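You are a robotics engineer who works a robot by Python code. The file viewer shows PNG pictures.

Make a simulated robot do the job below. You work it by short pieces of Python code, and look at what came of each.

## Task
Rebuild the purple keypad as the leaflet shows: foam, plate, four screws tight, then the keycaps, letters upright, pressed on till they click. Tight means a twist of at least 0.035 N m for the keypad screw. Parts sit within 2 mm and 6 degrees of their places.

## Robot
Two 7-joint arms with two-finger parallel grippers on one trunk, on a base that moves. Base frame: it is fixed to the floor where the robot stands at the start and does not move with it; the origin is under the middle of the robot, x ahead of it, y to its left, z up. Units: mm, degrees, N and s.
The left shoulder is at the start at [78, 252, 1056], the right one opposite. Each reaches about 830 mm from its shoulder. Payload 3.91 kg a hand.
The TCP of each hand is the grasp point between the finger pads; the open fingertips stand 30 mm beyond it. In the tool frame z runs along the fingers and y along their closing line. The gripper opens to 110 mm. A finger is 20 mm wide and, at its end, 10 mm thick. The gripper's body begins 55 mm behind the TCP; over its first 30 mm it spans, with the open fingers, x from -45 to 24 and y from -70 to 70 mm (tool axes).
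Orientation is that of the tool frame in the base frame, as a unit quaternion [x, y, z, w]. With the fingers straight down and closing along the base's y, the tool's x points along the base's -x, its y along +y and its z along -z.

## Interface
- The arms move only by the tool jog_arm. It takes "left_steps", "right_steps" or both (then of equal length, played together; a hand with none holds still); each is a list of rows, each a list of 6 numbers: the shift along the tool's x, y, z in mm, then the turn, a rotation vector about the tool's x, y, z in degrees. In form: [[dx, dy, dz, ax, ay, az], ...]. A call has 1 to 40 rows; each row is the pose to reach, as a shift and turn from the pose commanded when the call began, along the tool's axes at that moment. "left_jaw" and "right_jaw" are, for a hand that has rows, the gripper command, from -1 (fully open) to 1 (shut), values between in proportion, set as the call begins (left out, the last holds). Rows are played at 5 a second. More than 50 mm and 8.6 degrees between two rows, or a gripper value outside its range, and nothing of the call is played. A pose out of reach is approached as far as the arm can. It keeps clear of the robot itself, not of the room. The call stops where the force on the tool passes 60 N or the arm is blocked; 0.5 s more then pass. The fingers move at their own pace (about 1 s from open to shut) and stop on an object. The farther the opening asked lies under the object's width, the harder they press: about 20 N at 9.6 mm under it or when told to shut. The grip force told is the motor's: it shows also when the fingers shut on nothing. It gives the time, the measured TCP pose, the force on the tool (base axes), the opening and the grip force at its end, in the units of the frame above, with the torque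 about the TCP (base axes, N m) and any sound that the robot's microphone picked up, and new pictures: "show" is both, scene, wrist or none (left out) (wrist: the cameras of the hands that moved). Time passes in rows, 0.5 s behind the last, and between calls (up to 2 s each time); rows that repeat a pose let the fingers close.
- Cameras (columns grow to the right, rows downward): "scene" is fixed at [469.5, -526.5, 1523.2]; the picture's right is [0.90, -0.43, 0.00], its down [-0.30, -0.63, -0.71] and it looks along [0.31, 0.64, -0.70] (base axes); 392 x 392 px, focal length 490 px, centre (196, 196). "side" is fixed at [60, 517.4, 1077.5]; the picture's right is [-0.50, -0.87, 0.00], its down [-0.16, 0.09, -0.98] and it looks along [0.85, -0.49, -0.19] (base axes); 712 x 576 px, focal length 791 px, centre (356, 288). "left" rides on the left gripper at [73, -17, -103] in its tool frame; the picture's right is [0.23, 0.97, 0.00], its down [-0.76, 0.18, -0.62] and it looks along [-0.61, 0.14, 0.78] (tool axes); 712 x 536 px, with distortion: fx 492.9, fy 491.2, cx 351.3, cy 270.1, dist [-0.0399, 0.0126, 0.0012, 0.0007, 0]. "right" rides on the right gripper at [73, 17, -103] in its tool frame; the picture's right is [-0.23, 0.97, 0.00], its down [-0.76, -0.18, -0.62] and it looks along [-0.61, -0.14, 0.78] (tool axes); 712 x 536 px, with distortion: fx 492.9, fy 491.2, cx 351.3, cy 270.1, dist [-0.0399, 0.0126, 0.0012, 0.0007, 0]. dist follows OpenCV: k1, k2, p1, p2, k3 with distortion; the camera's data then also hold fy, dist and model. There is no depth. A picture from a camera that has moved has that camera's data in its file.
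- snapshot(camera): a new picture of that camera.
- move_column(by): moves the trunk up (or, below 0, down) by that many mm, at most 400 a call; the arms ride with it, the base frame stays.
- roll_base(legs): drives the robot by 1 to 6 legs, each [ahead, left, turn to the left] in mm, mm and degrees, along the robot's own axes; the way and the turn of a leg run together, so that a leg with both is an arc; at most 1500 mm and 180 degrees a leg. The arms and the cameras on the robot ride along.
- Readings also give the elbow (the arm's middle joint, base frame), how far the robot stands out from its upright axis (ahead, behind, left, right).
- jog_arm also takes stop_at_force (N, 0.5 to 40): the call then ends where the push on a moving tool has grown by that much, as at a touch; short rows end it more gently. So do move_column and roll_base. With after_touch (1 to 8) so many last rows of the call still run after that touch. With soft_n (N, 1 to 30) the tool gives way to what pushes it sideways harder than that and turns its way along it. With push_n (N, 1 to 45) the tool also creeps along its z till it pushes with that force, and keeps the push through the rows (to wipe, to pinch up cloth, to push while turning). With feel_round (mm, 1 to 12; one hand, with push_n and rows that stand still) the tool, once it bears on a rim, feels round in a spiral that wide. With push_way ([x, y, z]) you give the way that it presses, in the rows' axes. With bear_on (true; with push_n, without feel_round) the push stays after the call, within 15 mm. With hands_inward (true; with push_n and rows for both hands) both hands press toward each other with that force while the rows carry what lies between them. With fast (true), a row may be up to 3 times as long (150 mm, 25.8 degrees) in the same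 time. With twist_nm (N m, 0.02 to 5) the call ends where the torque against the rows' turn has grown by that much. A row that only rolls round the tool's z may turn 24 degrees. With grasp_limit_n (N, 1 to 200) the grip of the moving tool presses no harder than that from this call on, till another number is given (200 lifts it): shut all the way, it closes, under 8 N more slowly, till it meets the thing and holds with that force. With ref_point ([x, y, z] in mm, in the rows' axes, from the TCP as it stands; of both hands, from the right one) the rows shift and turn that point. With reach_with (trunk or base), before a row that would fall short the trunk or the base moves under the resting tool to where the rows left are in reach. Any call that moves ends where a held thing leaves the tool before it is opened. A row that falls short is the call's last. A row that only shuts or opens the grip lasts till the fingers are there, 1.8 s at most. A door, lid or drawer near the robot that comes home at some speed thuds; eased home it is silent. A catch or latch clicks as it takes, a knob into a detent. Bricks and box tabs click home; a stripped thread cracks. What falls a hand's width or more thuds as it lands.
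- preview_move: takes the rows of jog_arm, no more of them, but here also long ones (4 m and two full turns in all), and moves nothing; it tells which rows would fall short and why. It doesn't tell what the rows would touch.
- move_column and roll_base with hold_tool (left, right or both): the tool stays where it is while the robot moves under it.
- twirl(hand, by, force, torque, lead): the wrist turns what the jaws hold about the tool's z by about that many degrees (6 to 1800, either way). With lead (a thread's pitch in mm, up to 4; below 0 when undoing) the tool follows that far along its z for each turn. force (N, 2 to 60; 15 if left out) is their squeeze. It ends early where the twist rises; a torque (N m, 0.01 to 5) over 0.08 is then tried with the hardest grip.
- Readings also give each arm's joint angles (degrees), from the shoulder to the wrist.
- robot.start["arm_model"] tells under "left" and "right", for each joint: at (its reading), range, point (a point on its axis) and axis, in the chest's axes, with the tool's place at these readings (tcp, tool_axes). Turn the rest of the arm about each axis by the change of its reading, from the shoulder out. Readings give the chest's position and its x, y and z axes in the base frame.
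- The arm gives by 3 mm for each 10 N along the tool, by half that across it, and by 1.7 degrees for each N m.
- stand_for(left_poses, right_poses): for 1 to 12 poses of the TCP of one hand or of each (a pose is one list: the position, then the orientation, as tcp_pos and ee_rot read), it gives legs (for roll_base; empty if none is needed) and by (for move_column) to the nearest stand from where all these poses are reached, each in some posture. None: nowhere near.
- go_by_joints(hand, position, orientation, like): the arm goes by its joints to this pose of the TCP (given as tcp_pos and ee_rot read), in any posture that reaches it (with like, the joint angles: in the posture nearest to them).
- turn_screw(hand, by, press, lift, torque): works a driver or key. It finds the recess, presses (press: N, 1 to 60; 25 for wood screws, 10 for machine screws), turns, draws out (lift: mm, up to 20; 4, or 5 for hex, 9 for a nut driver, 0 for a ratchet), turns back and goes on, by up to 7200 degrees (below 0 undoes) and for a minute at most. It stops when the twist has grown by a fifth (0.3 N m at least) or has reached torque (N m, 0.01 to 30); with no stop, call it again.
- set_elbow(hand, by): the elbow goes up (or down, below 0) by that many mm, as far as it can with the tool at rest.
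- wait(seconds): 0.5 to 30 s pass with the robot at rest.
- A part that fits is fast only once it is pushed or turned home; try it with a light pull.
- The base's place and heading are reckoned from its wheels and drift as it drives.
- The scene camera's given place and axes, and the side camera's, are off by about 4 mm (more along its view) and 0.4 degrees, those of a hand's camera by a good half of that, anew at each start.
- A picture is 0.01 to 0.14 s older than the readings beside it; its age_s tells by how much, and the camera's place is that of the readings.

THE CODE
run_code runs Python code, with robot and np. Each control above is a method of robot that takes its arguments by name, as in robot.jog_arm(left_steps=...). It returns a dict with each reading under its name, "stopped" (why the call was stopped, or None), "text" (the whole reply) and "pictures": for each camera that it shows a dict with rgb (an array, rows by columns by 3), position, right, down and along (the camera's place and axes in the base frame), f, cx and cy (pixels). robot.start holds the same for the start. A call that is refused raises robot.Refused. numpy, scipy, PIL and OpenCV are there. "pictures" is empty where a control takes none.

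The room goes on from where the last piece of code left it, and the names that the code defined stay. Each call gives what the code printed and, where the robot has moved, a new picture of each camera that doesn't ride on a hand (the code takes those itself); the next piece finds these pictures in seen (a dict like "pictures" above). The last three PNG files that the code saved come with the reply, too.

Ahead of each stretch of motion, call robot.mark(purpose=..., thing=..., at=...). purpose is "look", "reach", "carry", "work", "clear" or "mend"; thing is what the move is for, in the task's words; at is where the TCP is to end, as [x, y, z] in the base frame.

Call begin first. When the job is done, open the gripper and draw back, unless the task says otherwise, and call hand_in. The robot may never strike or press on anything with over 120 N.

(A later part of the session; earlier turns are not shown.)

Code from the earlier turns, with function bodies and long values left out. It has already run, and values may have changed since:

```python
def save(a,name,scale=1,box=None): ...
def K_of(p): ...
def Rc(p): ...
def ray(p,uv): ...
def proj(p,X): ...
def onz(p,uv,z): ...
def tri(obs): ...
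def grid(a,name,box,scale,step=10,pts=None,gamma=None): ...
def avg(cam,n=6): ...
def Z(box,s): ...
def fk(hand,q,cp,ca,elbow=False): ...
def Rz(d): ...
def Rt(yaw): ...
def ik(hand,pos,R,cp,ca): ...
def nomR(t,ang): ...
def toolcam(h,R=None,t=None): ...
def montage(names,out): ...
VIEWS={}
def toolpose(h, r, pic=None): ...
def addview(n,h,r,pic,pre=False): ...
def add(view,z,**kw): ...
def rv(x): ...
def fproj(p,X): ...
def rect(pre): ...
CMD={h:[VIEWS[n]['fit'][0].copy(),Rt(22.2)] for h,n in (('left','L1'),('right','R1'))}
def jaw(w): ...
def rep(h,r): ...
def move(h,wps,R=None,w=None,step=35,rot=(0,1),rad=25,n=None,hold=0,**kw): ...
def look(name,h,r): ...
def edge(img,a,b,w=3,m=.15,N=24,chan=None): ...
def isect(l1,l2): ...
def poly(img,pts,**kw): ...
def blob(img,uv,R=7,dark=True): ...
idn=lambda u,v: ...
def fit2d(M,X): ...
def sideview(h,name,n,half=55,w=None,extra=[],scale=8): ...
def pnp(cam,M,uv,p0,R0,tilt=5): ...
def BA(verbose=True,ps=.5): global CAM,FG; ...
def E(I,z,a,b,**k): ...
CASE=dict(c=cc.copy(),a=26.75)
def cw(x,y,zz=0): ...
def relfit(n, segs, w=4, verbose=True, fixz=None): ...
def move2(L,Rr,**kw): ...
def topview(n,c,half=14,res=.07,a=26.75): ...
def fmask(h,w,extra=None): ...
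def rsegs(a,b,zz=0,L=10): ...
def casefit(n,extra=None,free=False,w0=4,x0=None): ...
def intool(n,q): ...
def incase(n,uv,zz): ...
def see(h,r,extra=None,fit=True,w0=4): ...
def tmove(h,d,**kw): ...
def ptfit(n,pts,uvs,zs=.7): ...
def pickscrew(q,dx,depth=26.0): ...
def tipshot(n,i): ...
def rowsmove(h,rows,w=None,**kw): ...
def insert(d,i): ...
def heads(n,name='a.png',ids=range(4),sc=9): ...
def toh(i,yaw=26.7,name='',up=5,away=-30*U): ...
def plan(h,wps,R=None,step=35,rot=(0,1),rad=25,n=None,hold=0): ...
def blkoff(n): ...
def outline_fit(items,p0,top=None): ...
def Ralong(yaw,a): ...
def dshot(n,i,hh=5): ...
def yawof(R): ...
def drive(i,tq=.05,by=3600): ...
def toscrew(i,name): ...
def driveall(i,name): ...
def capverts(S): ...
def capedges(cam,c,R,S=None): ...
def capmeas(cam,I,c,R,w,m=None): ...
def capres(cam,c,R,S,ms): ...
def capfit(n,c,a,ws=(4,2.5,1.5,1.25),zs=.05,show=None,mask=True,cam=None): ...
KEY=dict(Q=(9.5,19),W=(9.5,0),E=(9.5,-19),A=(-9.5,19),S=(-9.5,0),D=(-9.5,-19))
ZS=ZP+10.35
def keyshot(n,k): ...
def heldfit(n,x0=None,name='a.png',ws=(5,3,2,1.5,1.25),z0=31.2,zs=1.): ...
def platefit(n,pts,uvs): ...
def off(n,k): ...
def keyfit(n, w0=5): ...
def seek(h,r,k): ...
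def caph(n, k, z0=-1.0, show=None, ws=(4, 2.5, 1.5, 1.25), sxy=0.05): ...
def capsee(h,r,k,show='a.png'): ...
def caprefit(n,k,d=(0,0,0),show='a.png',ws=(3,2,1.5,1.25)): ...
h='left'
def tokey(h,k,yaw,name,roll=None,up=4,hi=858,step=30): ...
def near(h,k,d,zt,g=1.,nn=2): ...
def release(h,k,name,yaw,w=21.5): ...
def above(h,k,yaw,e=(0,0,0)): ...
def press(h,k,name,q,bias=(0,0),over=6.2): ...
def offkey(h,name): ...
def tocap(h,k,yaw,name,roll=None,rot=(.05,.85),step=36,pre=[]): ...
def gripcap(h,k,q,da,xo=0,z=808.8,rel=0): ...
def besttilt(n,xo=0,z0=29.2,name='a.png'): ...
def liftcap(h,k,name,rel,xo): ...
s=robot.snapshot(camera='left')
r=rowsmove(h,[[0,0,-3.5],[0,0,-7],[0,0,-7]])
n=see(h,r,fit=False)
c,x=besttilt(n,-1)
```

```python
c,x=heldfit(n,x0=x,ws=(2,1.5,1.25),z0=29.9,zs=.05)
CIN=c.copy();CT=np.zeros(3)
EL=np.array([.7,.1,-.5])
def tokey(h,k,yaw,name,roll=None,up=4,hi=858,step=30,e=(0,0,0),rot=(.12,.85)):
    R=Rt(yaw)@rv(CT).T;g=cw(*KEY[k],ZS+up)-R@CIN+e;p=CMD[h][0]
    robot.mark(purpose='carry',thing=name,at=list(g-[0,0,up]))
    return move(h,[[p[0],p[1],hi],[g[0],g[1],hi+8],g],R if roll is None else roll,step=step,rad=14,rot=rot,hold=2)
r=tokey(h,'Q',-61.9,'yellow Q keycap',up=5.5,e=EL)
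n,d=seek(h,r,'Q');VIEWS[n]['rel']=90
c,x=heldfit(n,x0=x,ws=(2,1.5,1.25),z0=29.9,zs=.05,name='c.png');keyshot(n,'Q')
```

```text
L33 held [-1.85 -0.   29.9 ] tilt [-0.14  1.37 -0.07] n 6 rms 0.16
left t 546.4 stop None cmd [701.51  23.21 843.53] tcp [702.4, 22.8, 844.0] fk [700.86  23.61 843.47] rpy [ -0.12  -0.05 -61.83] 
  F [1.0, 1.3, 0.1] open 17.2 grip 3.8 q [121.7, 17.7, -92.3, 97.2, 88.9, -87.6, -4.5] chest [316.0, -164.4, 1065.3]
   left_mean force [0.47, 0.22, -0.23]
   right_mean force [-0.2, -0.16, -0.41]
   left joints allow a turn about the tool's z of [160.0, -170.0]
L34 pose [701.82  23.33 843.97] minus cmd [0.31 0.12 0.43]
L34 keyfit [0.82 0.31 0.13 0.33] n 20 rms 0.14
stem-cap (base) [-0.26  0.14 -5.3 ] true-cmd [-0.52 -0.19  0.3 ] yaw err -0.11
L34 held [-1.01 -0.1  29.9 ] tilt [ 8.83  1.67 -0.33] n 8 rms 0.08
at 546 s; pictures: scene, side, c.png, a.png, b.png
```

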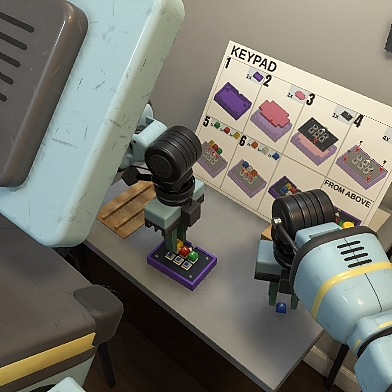

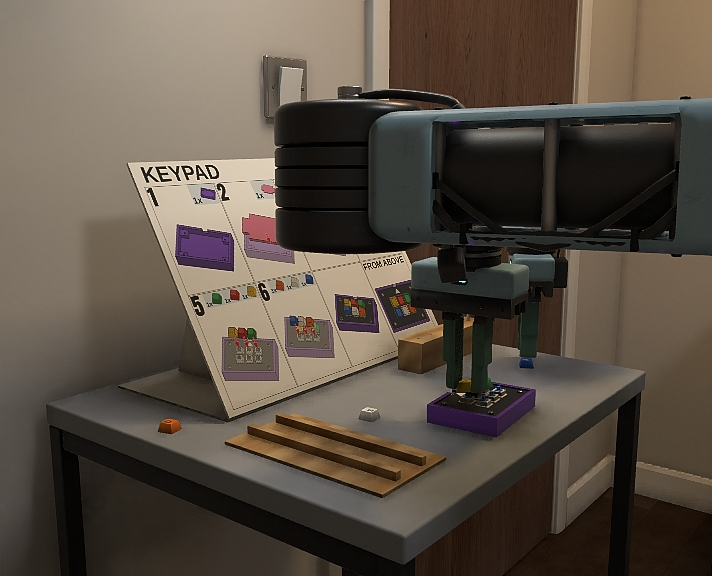

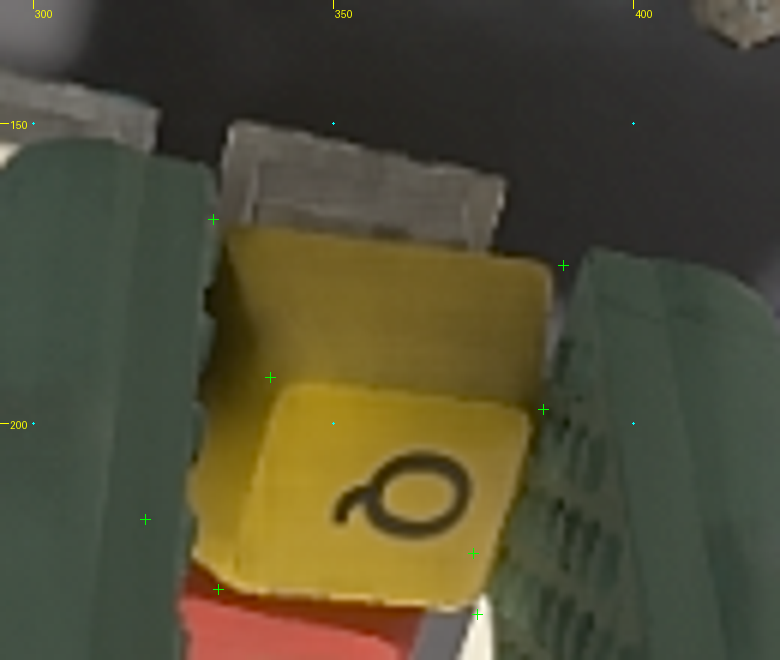

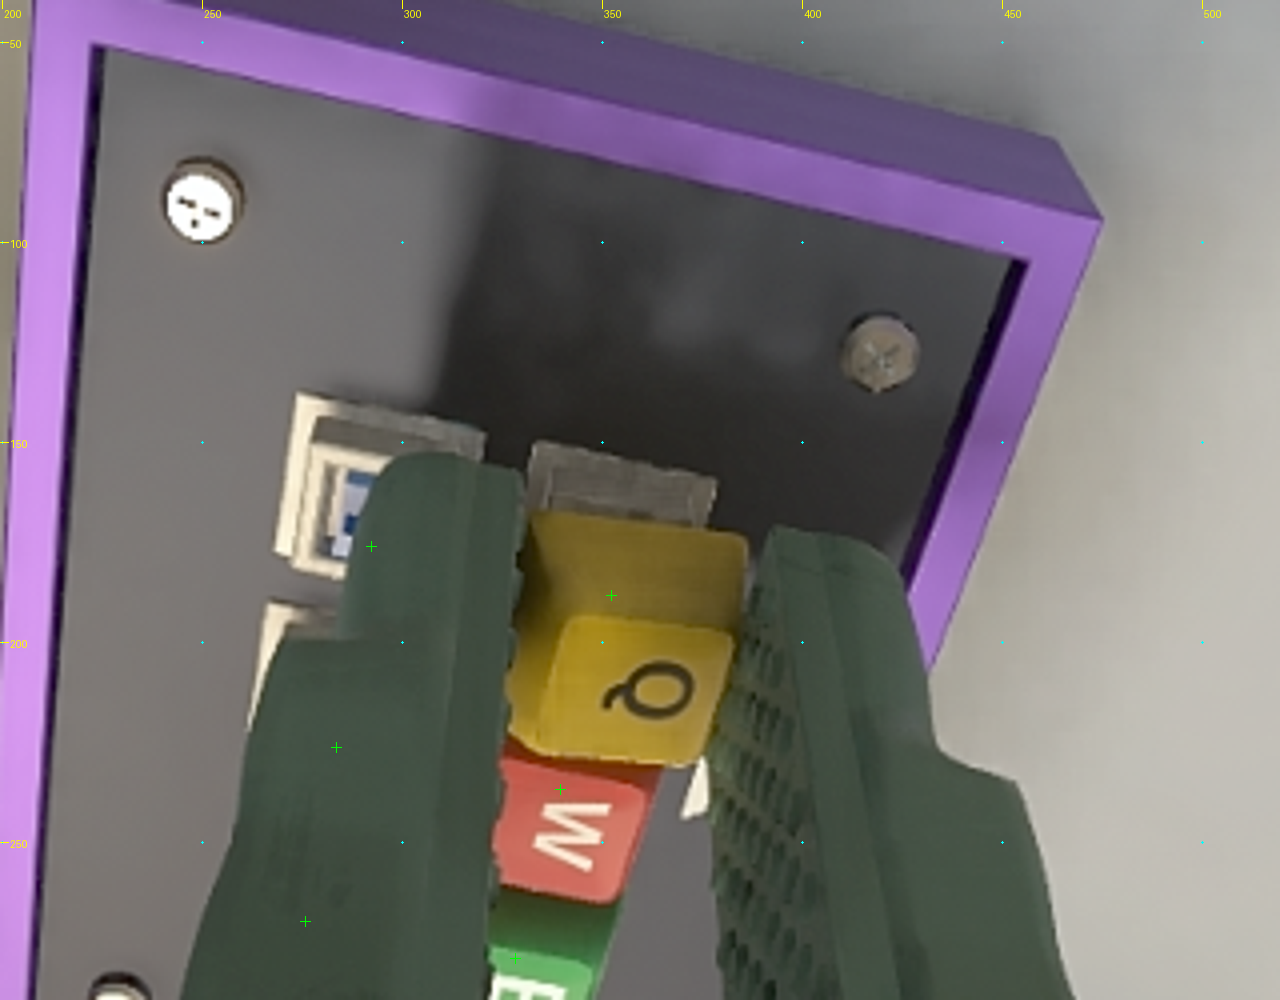

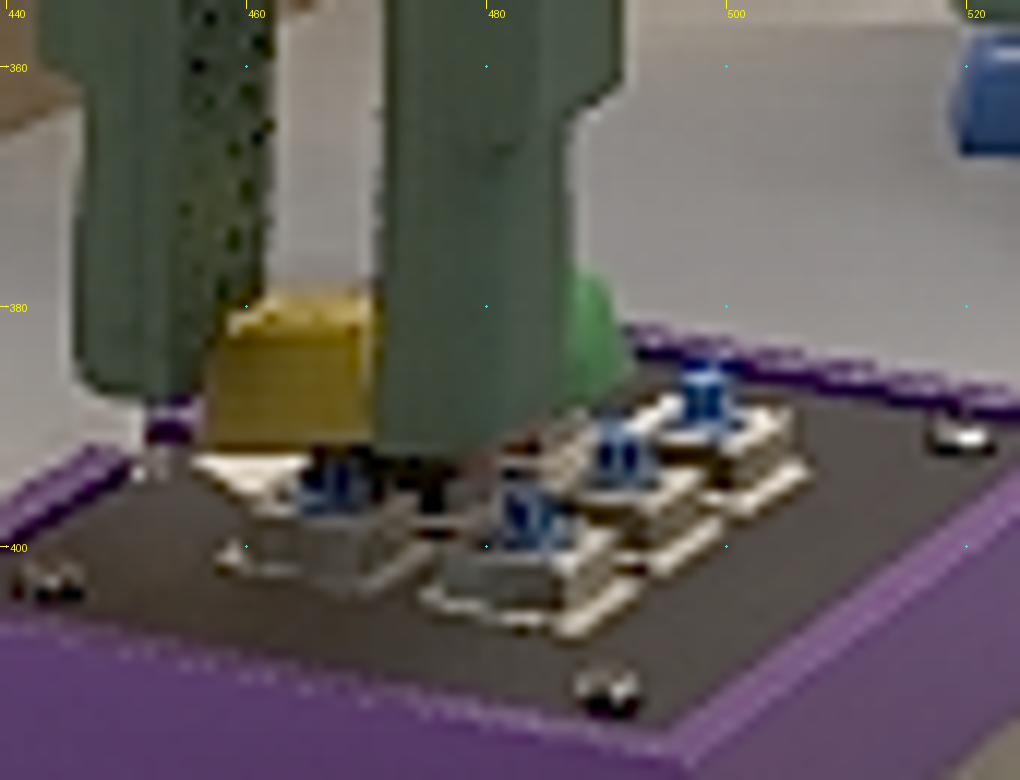

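```python
c,x=heldfit(n,x0=x*[1,1,0,1,1,1]+[-.8,0,0,0,0,0],ws=(2,1.5,1.25),z0=31.3,zs=.05,name='c.png');CIN=c.copy();CT=np.array([x[3],0,0])
def leanto(h,k,n,lean,up,yaw):
    v=VIEWS[n];e=v['p']-(v['case'][0]-CASE['c'])-v['cmd'][0];R=Rt(yaw)@rv(lean).T;g=cw(*KEY[k],ZS+up)-R@CIN-e
    r=move(h,[g],R,n=3,hold=1);n2,d=seek(h,r,k);VIEWS[n2]['rel']=v.get('rel',0);return r,n2,d
r,n,d=leanto(h,'Q',n,[6.5,0,0],2.5,-61.8)
c,x=heldfit(n,x0=x,ws=(2,1.5,1.25),z0=31.3,zs=.05,name='c.png');keyshot(n,'Q')
```

```text
L34 held [-1.81  0.05 31.29] tilt [10.74  1.34  0.17] n 7 rms 0.18
left t 547.3 stop None cmd [698.18  21.57 841.93] tcp [697.8, 21.7, 841.0] fk [698.47  20.29 840.74] rpy [  6.45  -0.02 -61.93] 
  F [-0.6, -0.2, 0.7] open 17.2 grip 3.8 q [123.2, 18.1, -94.7, 102.5, 83.0, -85.5, 0.7] chest [316.8, -165.2, 1064.5]
   left joints allow a turn about the tool's z of [170.0, -170.0]
L35 pose [698.19  20.85 841.18] minus cmd [ 0.   -0.72 -0.75]
L35 keyfit [ 0.59  0.43 -0.91  0.32] n 21 rms 0.18
stem-cap (base) [-0.03  0.98 -2.36] true-cmd [-0.59 -1.15  0.16] yaw err -0.2
L35 held [-1.79  0.06 31.29] tilt [10.8   1.56  0.15] n 7 rms 0.18
at 547 s; pictures: scene, side, c.png, a.png, b.png
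```

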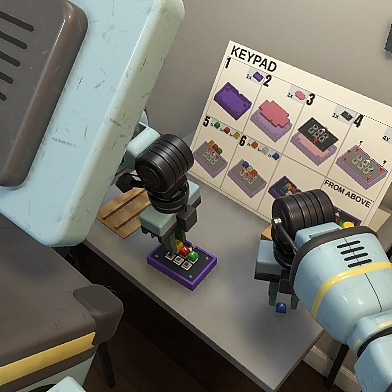

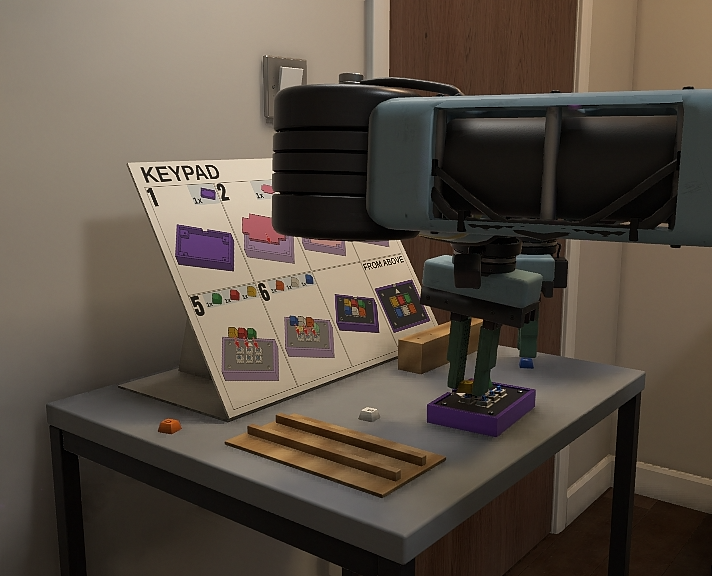

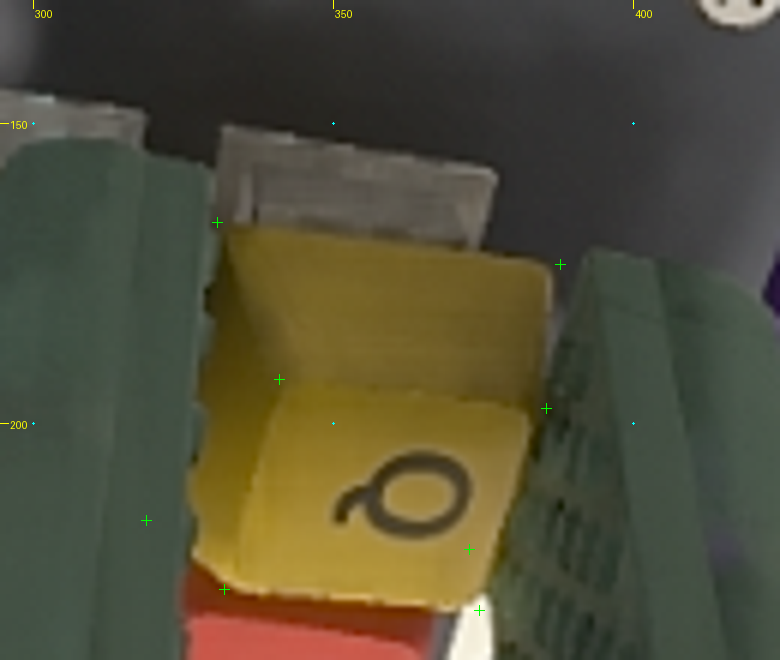

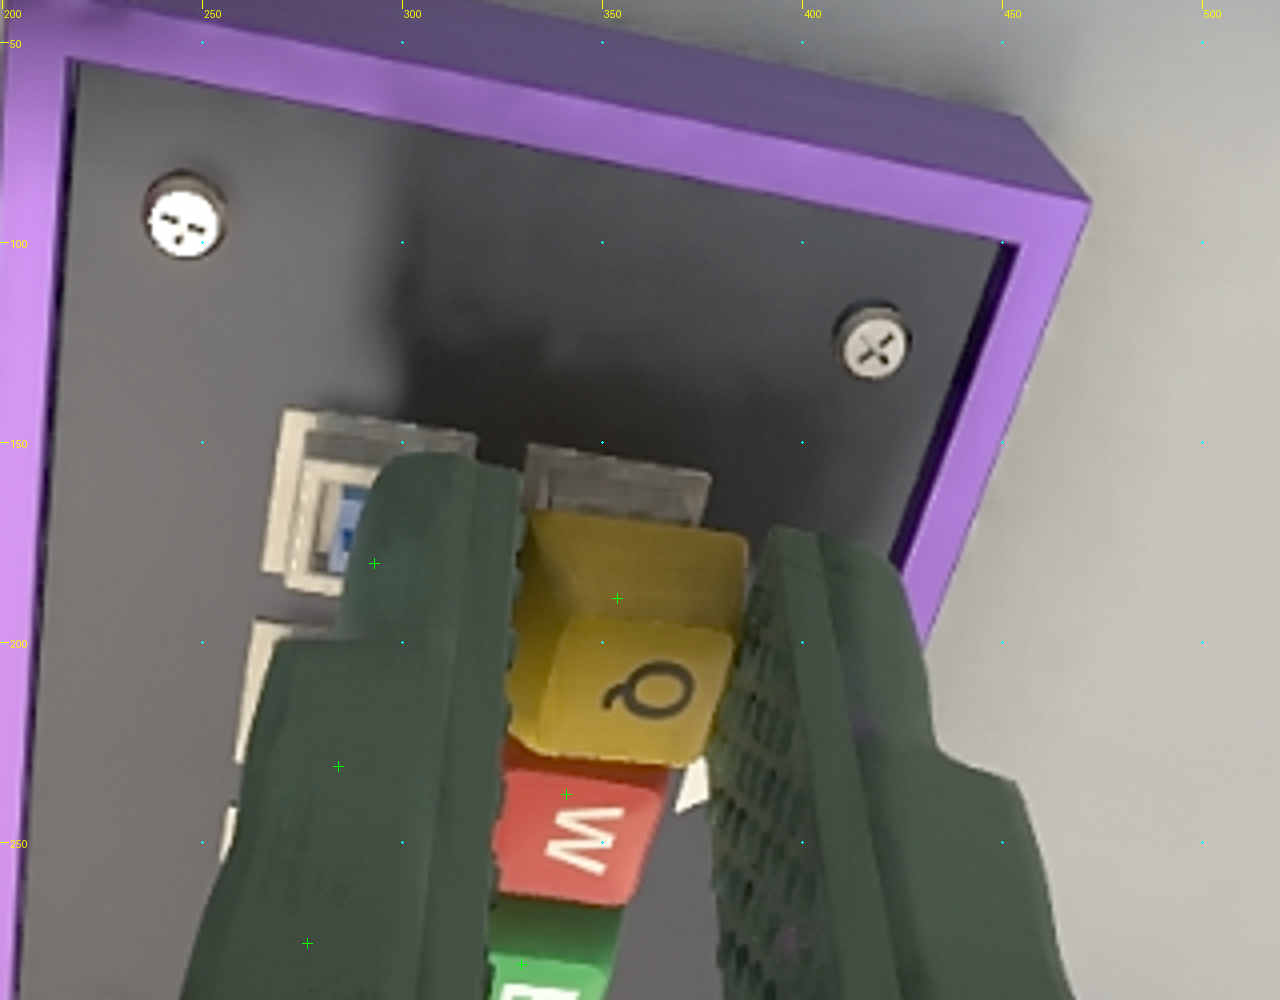

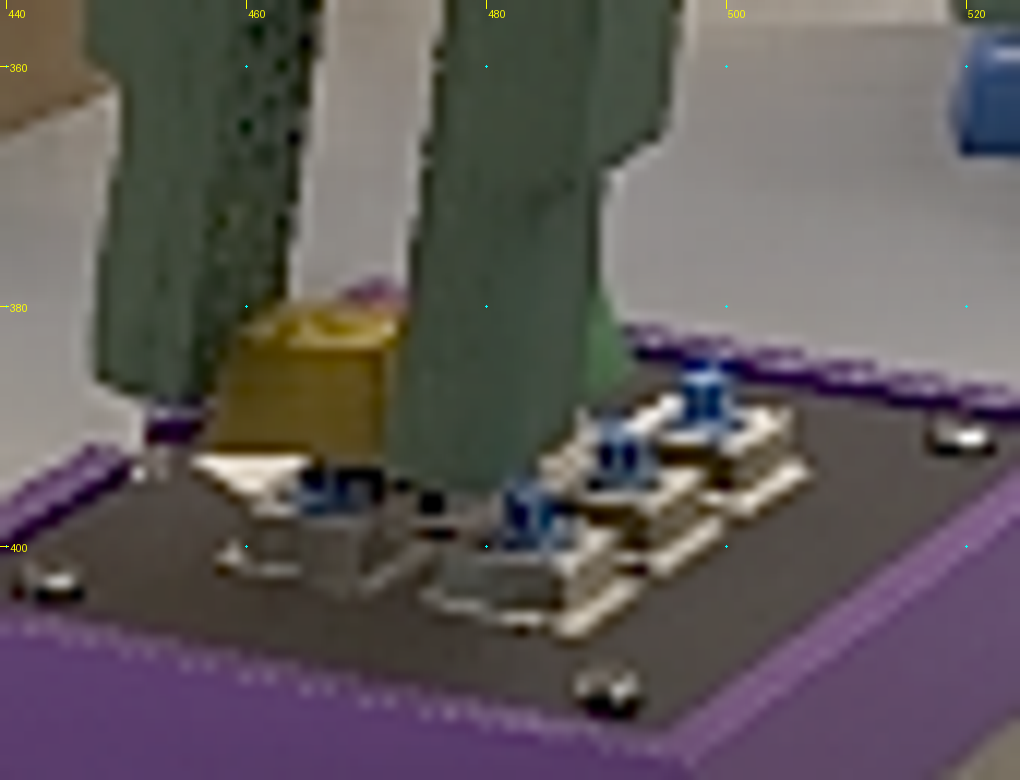

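```python
CIN=np.array([-1.9,.2,31.5]);d=off(n,'Q')
r,n,d=near(h,'Q',d,0.,.85);keyshot(n,'Q')
```

```text
stem-cap (base) [-0.23  0.98 -2.17] true-cmd [-0.59 -1.15  0.16] yaw err -0.2
left t 548.5 stop None cmd [697.99  22.41 839.75] tcp [698.0, 21.2, 840.9] fk [699.07  21.76 839.36] rpy [  6.33   0.02 -61.8 ] 
  F [-0.5, 1.1, 1.5] open 15.2 grip 4.1 q [123.0, 18.2, -94.7, 102.3, 82.9, -85.5, 0.6] chest [316.8, -165.1, 1064.5]
   left joints allow a turn about the tool's z of [170.0, -170.0]
   heard click
L36 pose [698.65  21.3  839.81] minus cmd [ 0.66 -1.11  0.06]
L36 keyfit [ 0.85 -0.52 -0.65  0.41] n 20 rms 0.18
stem-cap (base) [-0.4  -0.41 -0.54] true-cmd [-0.19 -0.58  0.71] yaw err -0.16
at 549 s; pictures: scene, side, a.png, b.png
```

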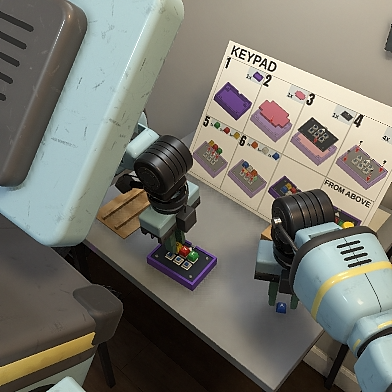

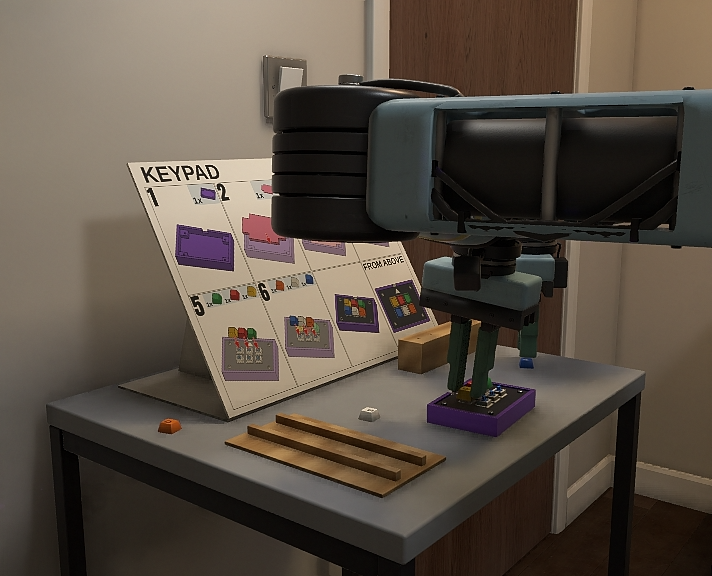

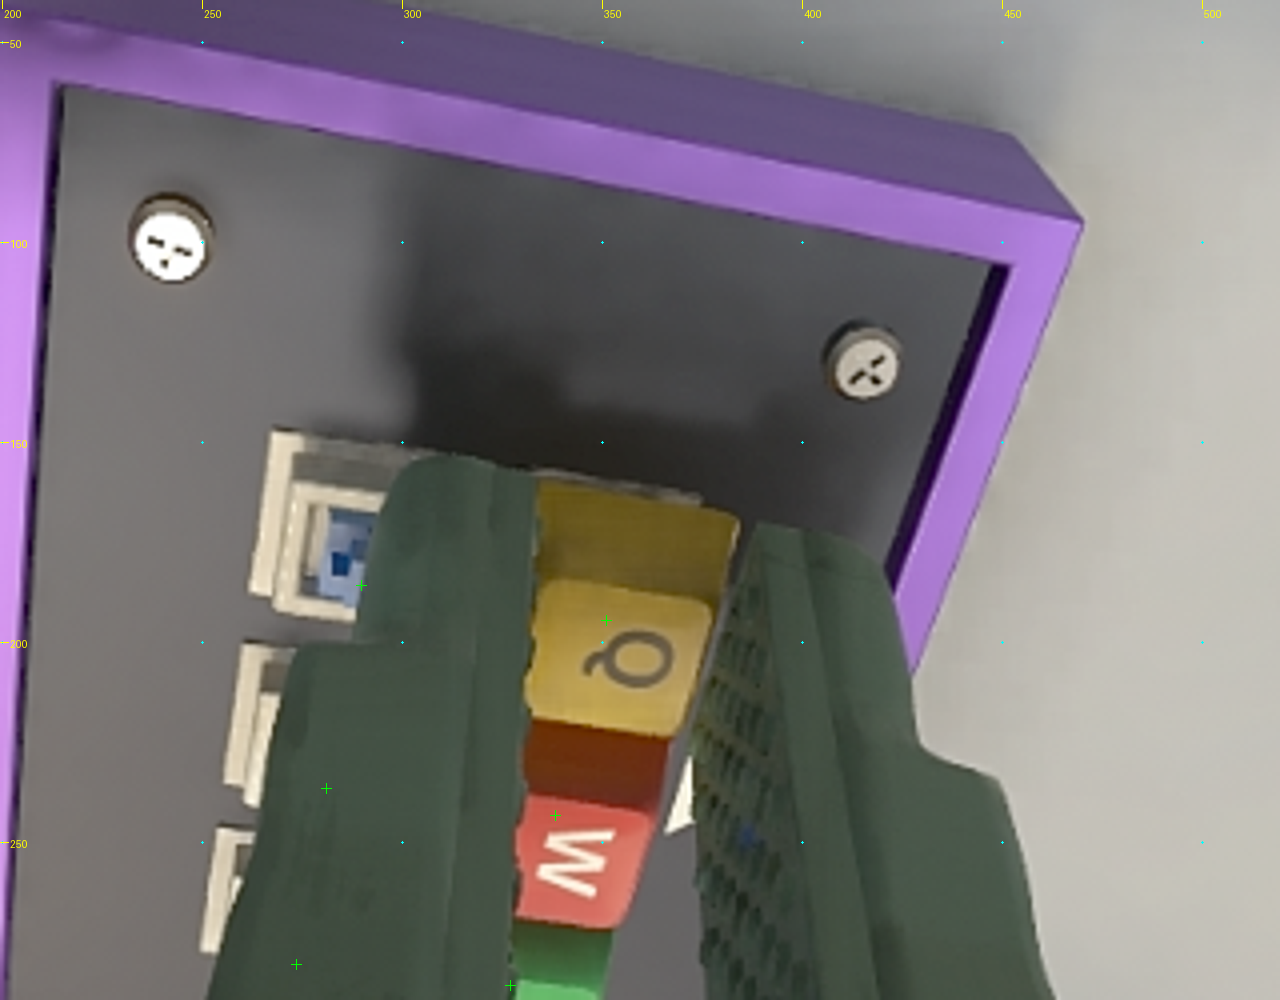

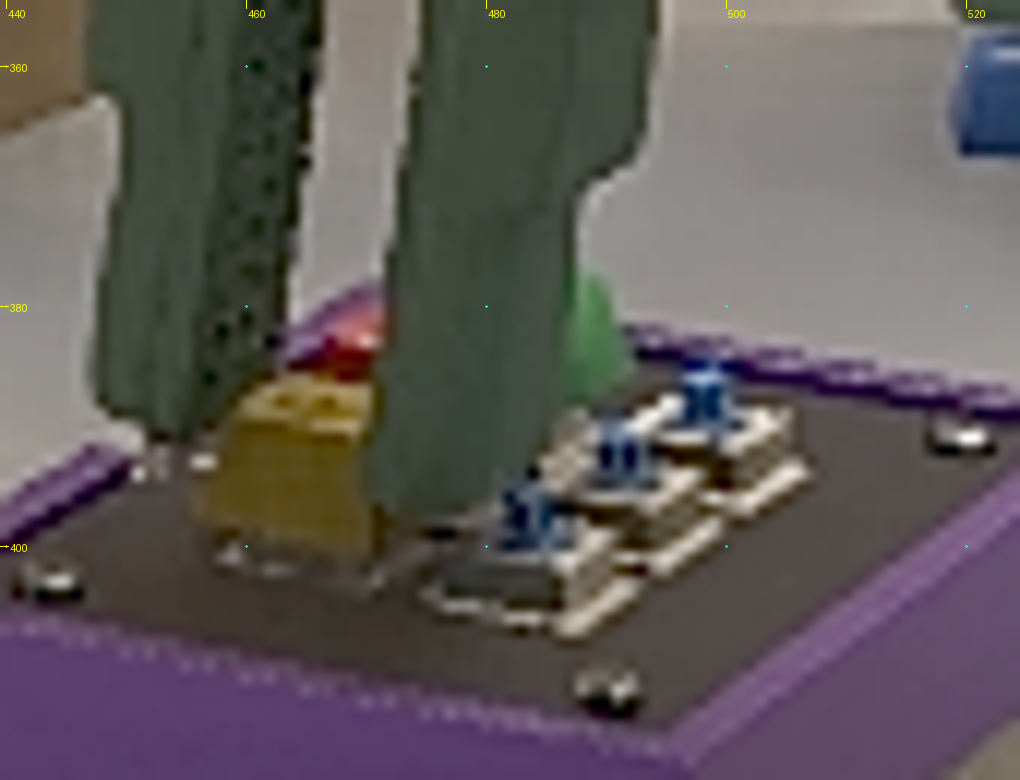

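```python
r,n=release(h,'Q','yellow Q keycap',-61.9,w=20.5);keyshot(n,'Q')
```

```text
left t 549.1 stop None cmd [697.99  22.41 839.75] tcp [699.0, 21.6, 838.3] fk [699.48  22.01 838.71] rpy [  6.39  -0.03 -61.84] 
  F [1.2, 1.0, 1.0] open 20.3 grip 0.0 q [123.0, 18.2, -94.8, 102.3, 82.8, -85.4, 0.6] chest [317.0, -165.0, 1064.5]
   left_mean force [0.5, 0.84, 0.93]
   right_mean force [-0.18, -0.08, -0.06]
   left joints allow a turn about the tool's z of [170.0, -170.0]
L37 pose [698.89  21.9  838.83] minus cmd [ 0.9  -0.51 -0.93]
L37 keyfit [-0.66 -0.7  -0.68  0.97] n 20 rms 0.16
L37 Q lower edge over stem top -1.18 xy [0.02 0.01] yaw -0.6 n 7 rms 0.41
L37 Q lower edge over stem top -0.99 xy [0.06 0.14] yaw -0.3 n 7 rms 0.48
at 549 s; pictures: scene, side, c.png, a.png, b.png
```

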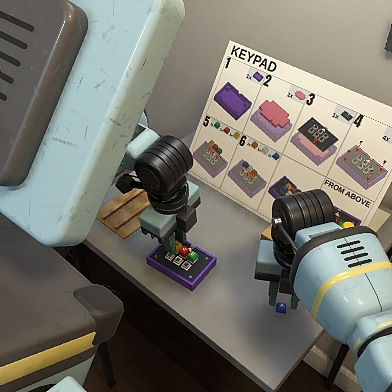

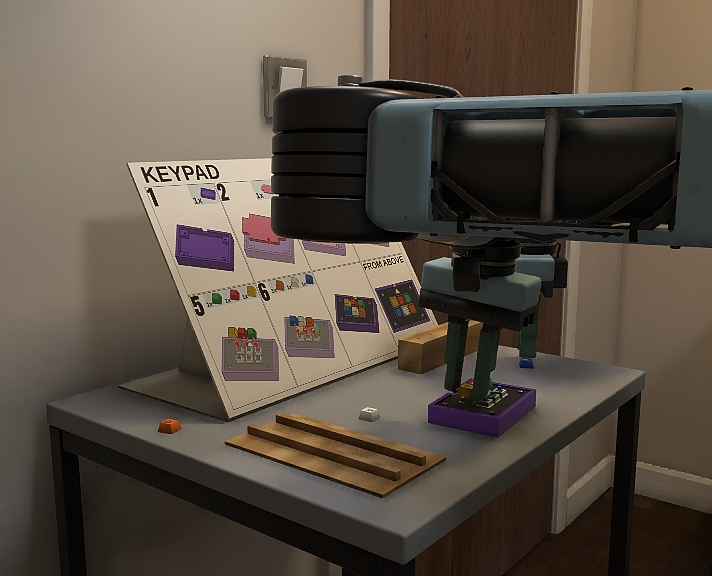

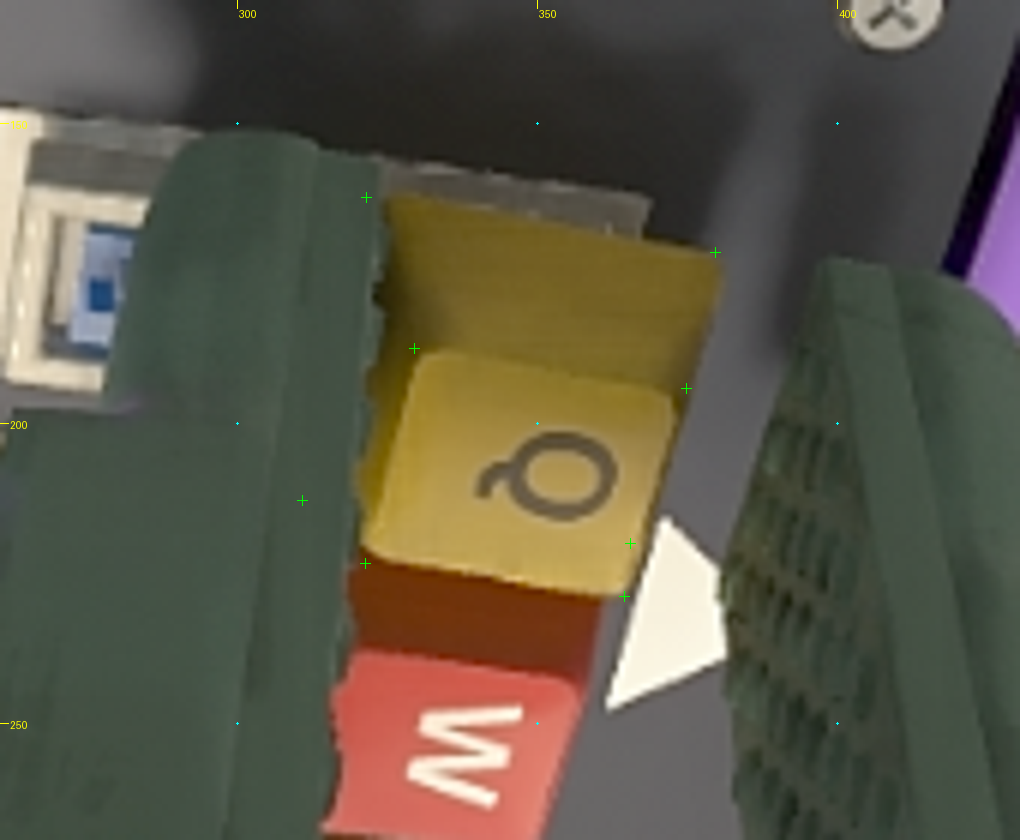

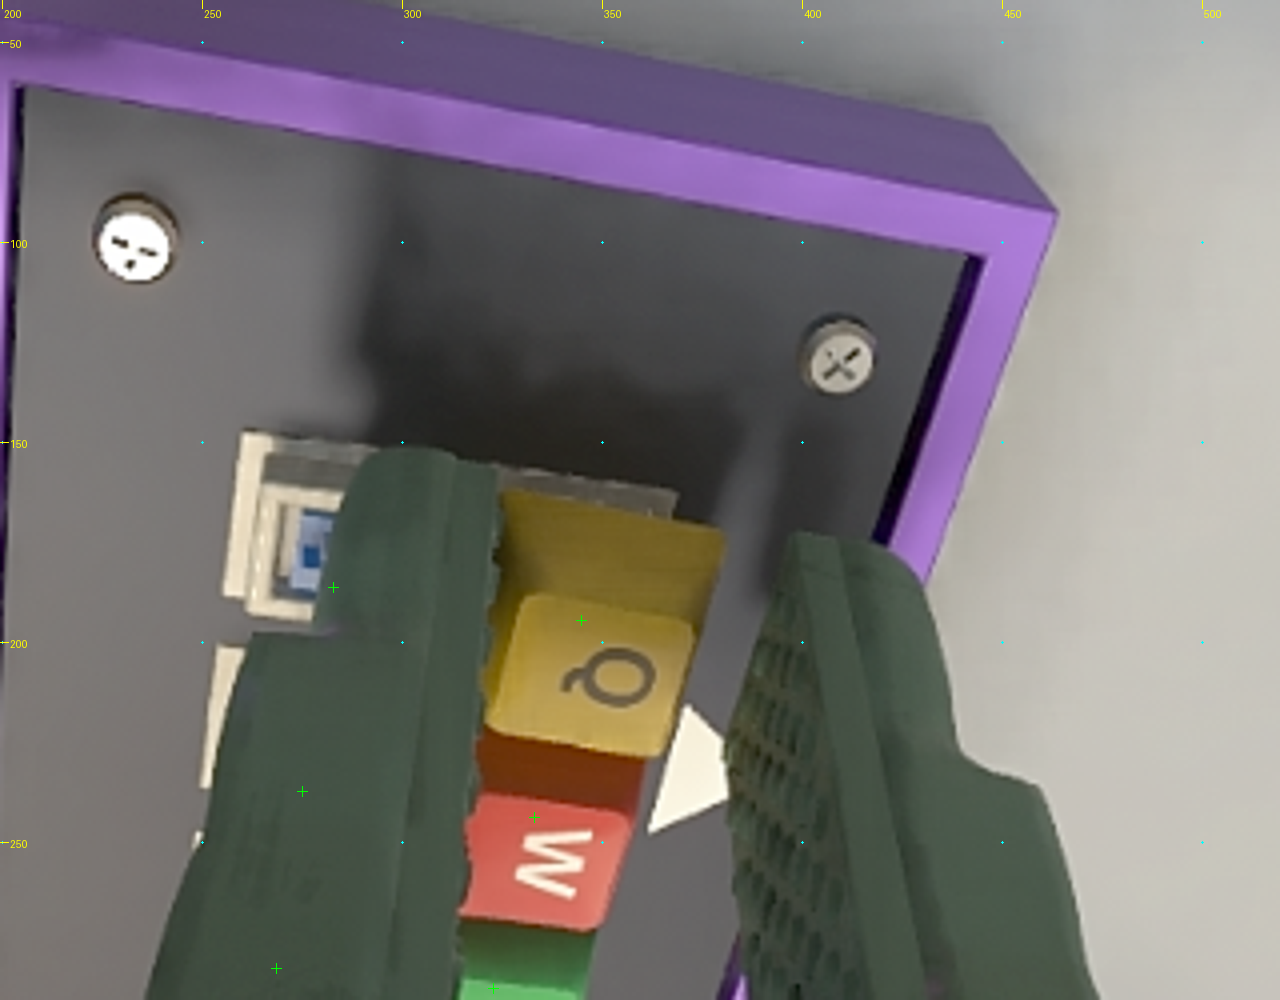

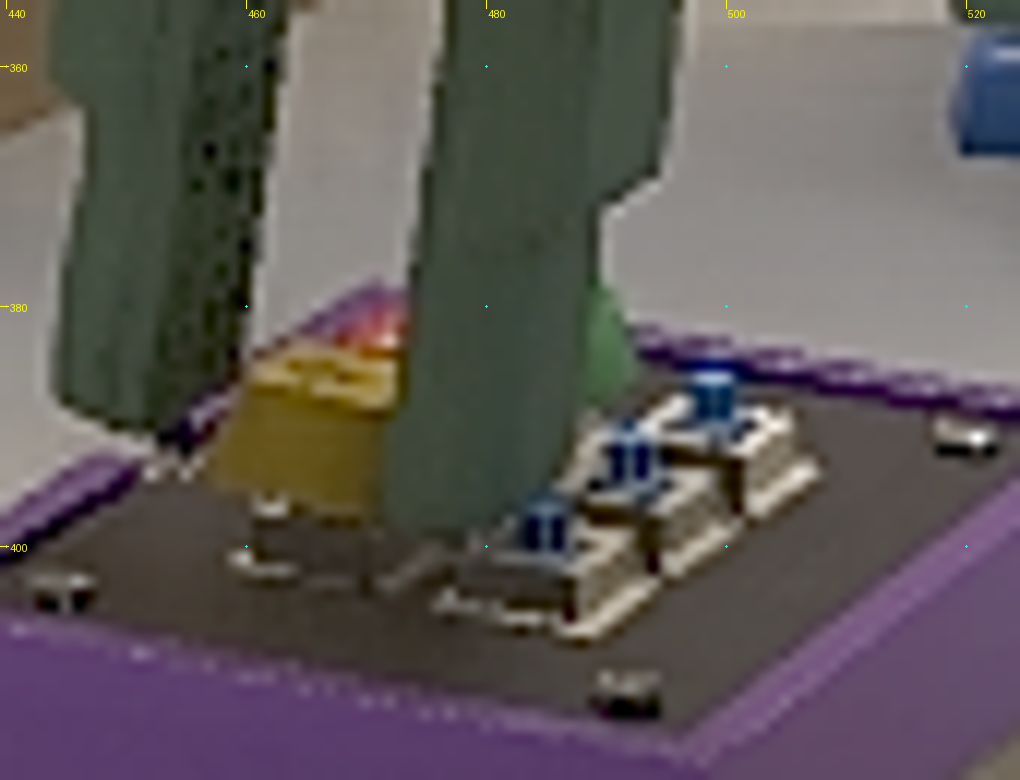

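```python
CASE['c']=CASE['c']+[-1.3,-.6,0];CASE['a']+=.8;print(CASE['c'],CASE['a'])
r,n,q=above(h,'Q',-61.3,(.6,.1,-.7))
```

```text
[700.9   -0.36 800.64] 28.75
left t 550.1 stop None cmd [700.69  20.97 850.69] tcp [701.4, 20.2, 850.7] fk [701.89  20.18 850.57] rpy [ -0.09  -0.21 -61.4 ] 
  F [-0.1, 0.6, 0.4] open 20.7 grip 0.1 q [122.6, 17.5, -92.1, 97.4, 89.7, -87.7, -3.7] chest [316.9, -165.1, 1064.5]
   left joints allow a turn about the tool's z of [160.0, -170.0]
L38 pose [701.56  20.14 851.14] minus cmd [ 0.87 -0.84  0.45]
L38 keyfit [ 0.54 -0.09 -0.33  0.18] n 22 rms 0.18
L38 Q lower edge over stem top -1.67 xy [-0.04 -0.01] yaw -0.2 n 9 rms 0.25
L38 Q lower edge over stem top -1.42 xy [-0.18  0.1 ] yaw -0.0 n 9 rms 0.26
key in tool [ 1.17 -0.52 33.48]
at 550 s; pictures: scene, side, a.png, b.png
```

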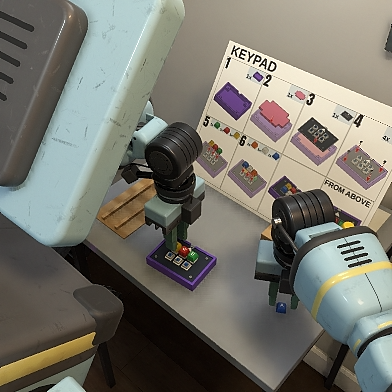

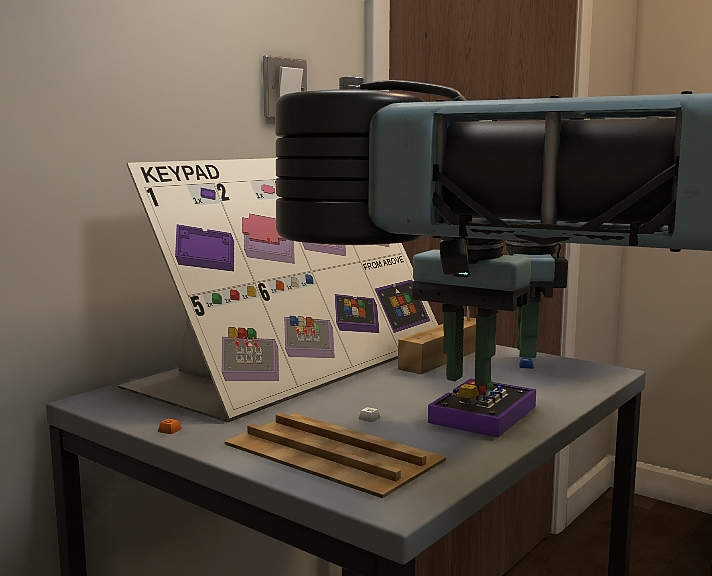

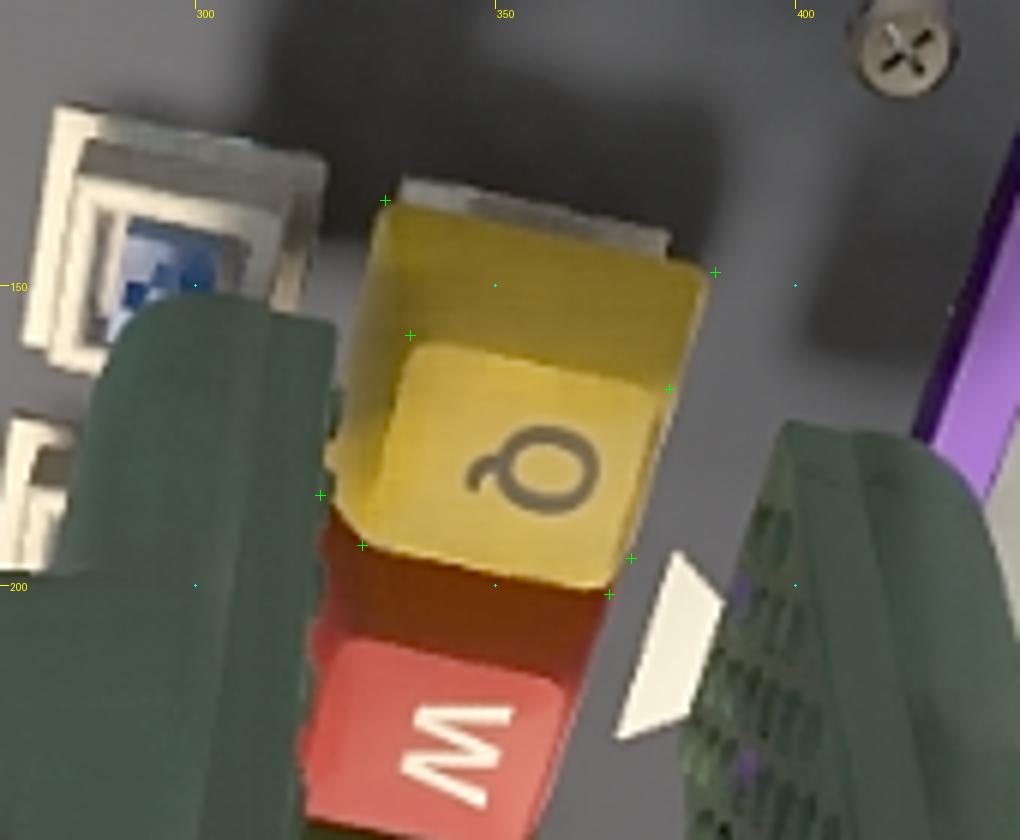

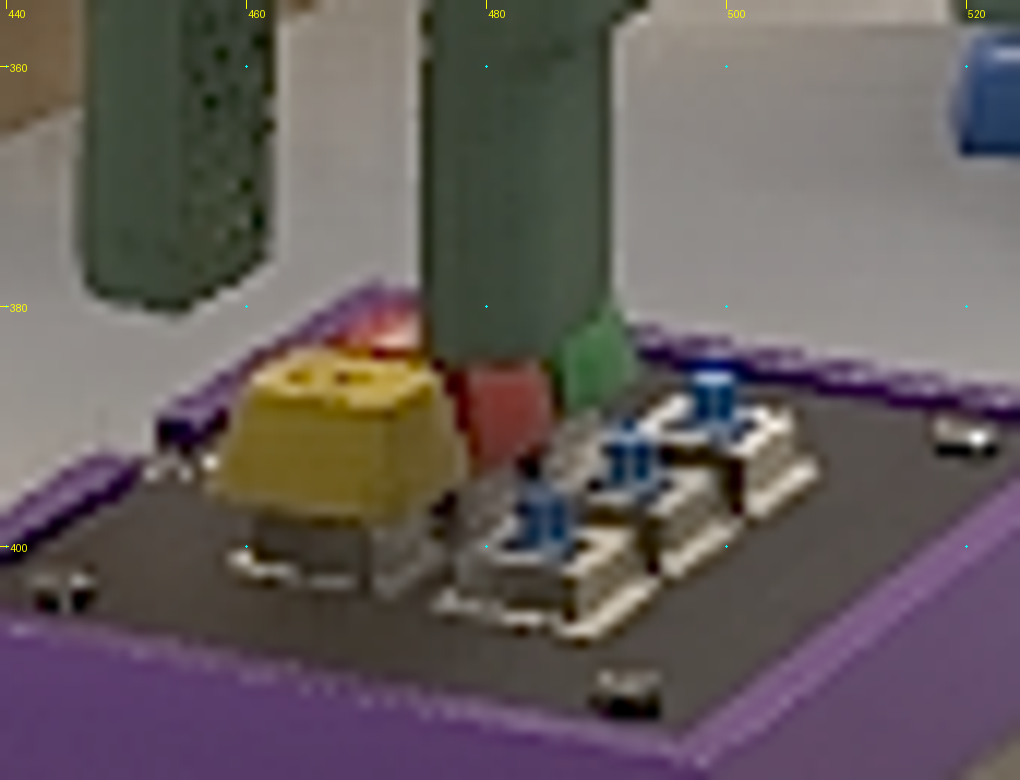

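```python
r,n=press(h,'Q','yellow Q keycap',q,(.5,1.0),over=5.8)
```

```text
left t 551.0 stop None cmd [699.83  22.71 850.69] tcp [700.3, 22.1, 850.1] fk [701.19  22.37 849.14] rpy [ -0.14  -0.25 -61.41] 
  F [1.0, 0.0, -0.3] open 0.0 grip 0.0 q [122.4, 17.9, -92.1, 97.6, 89.6, -87.6, -3.9] chest [316.9, -165.1, 1064.5]
   left joints allow a turn about the tool's z of [160.0, -170.0]
left t 553.0 stop None cmd [699.83  22.71 834.01] tcp [700.4, 23.6, 841.3] fk [699.32  23.24 840.38] rpy [  0.07  -0.33 -61.33] 
  F [-2.3, 1.4, 13.4] open 0.0 grip 0.1 q [121.4, 17.9, -92.6, 97.5, 88.4, -86.9, -3.9] chest [314.4, -164.8, 1065.5]
   left joints allow a turn about the tool's z of [160.0, -170.0]
   heard snap, click
L39 pose [700.14  23.13 840.6 ] minus cmd [0.31 0.42 6.59]
L39 keyfit [ 0.47  0.71 -0.14  0.23] n 22 rms 0.25
key in tool [-1.39 -0.49 22.76]
at 553 s; pictures: scene, side, a.png, b.png
```

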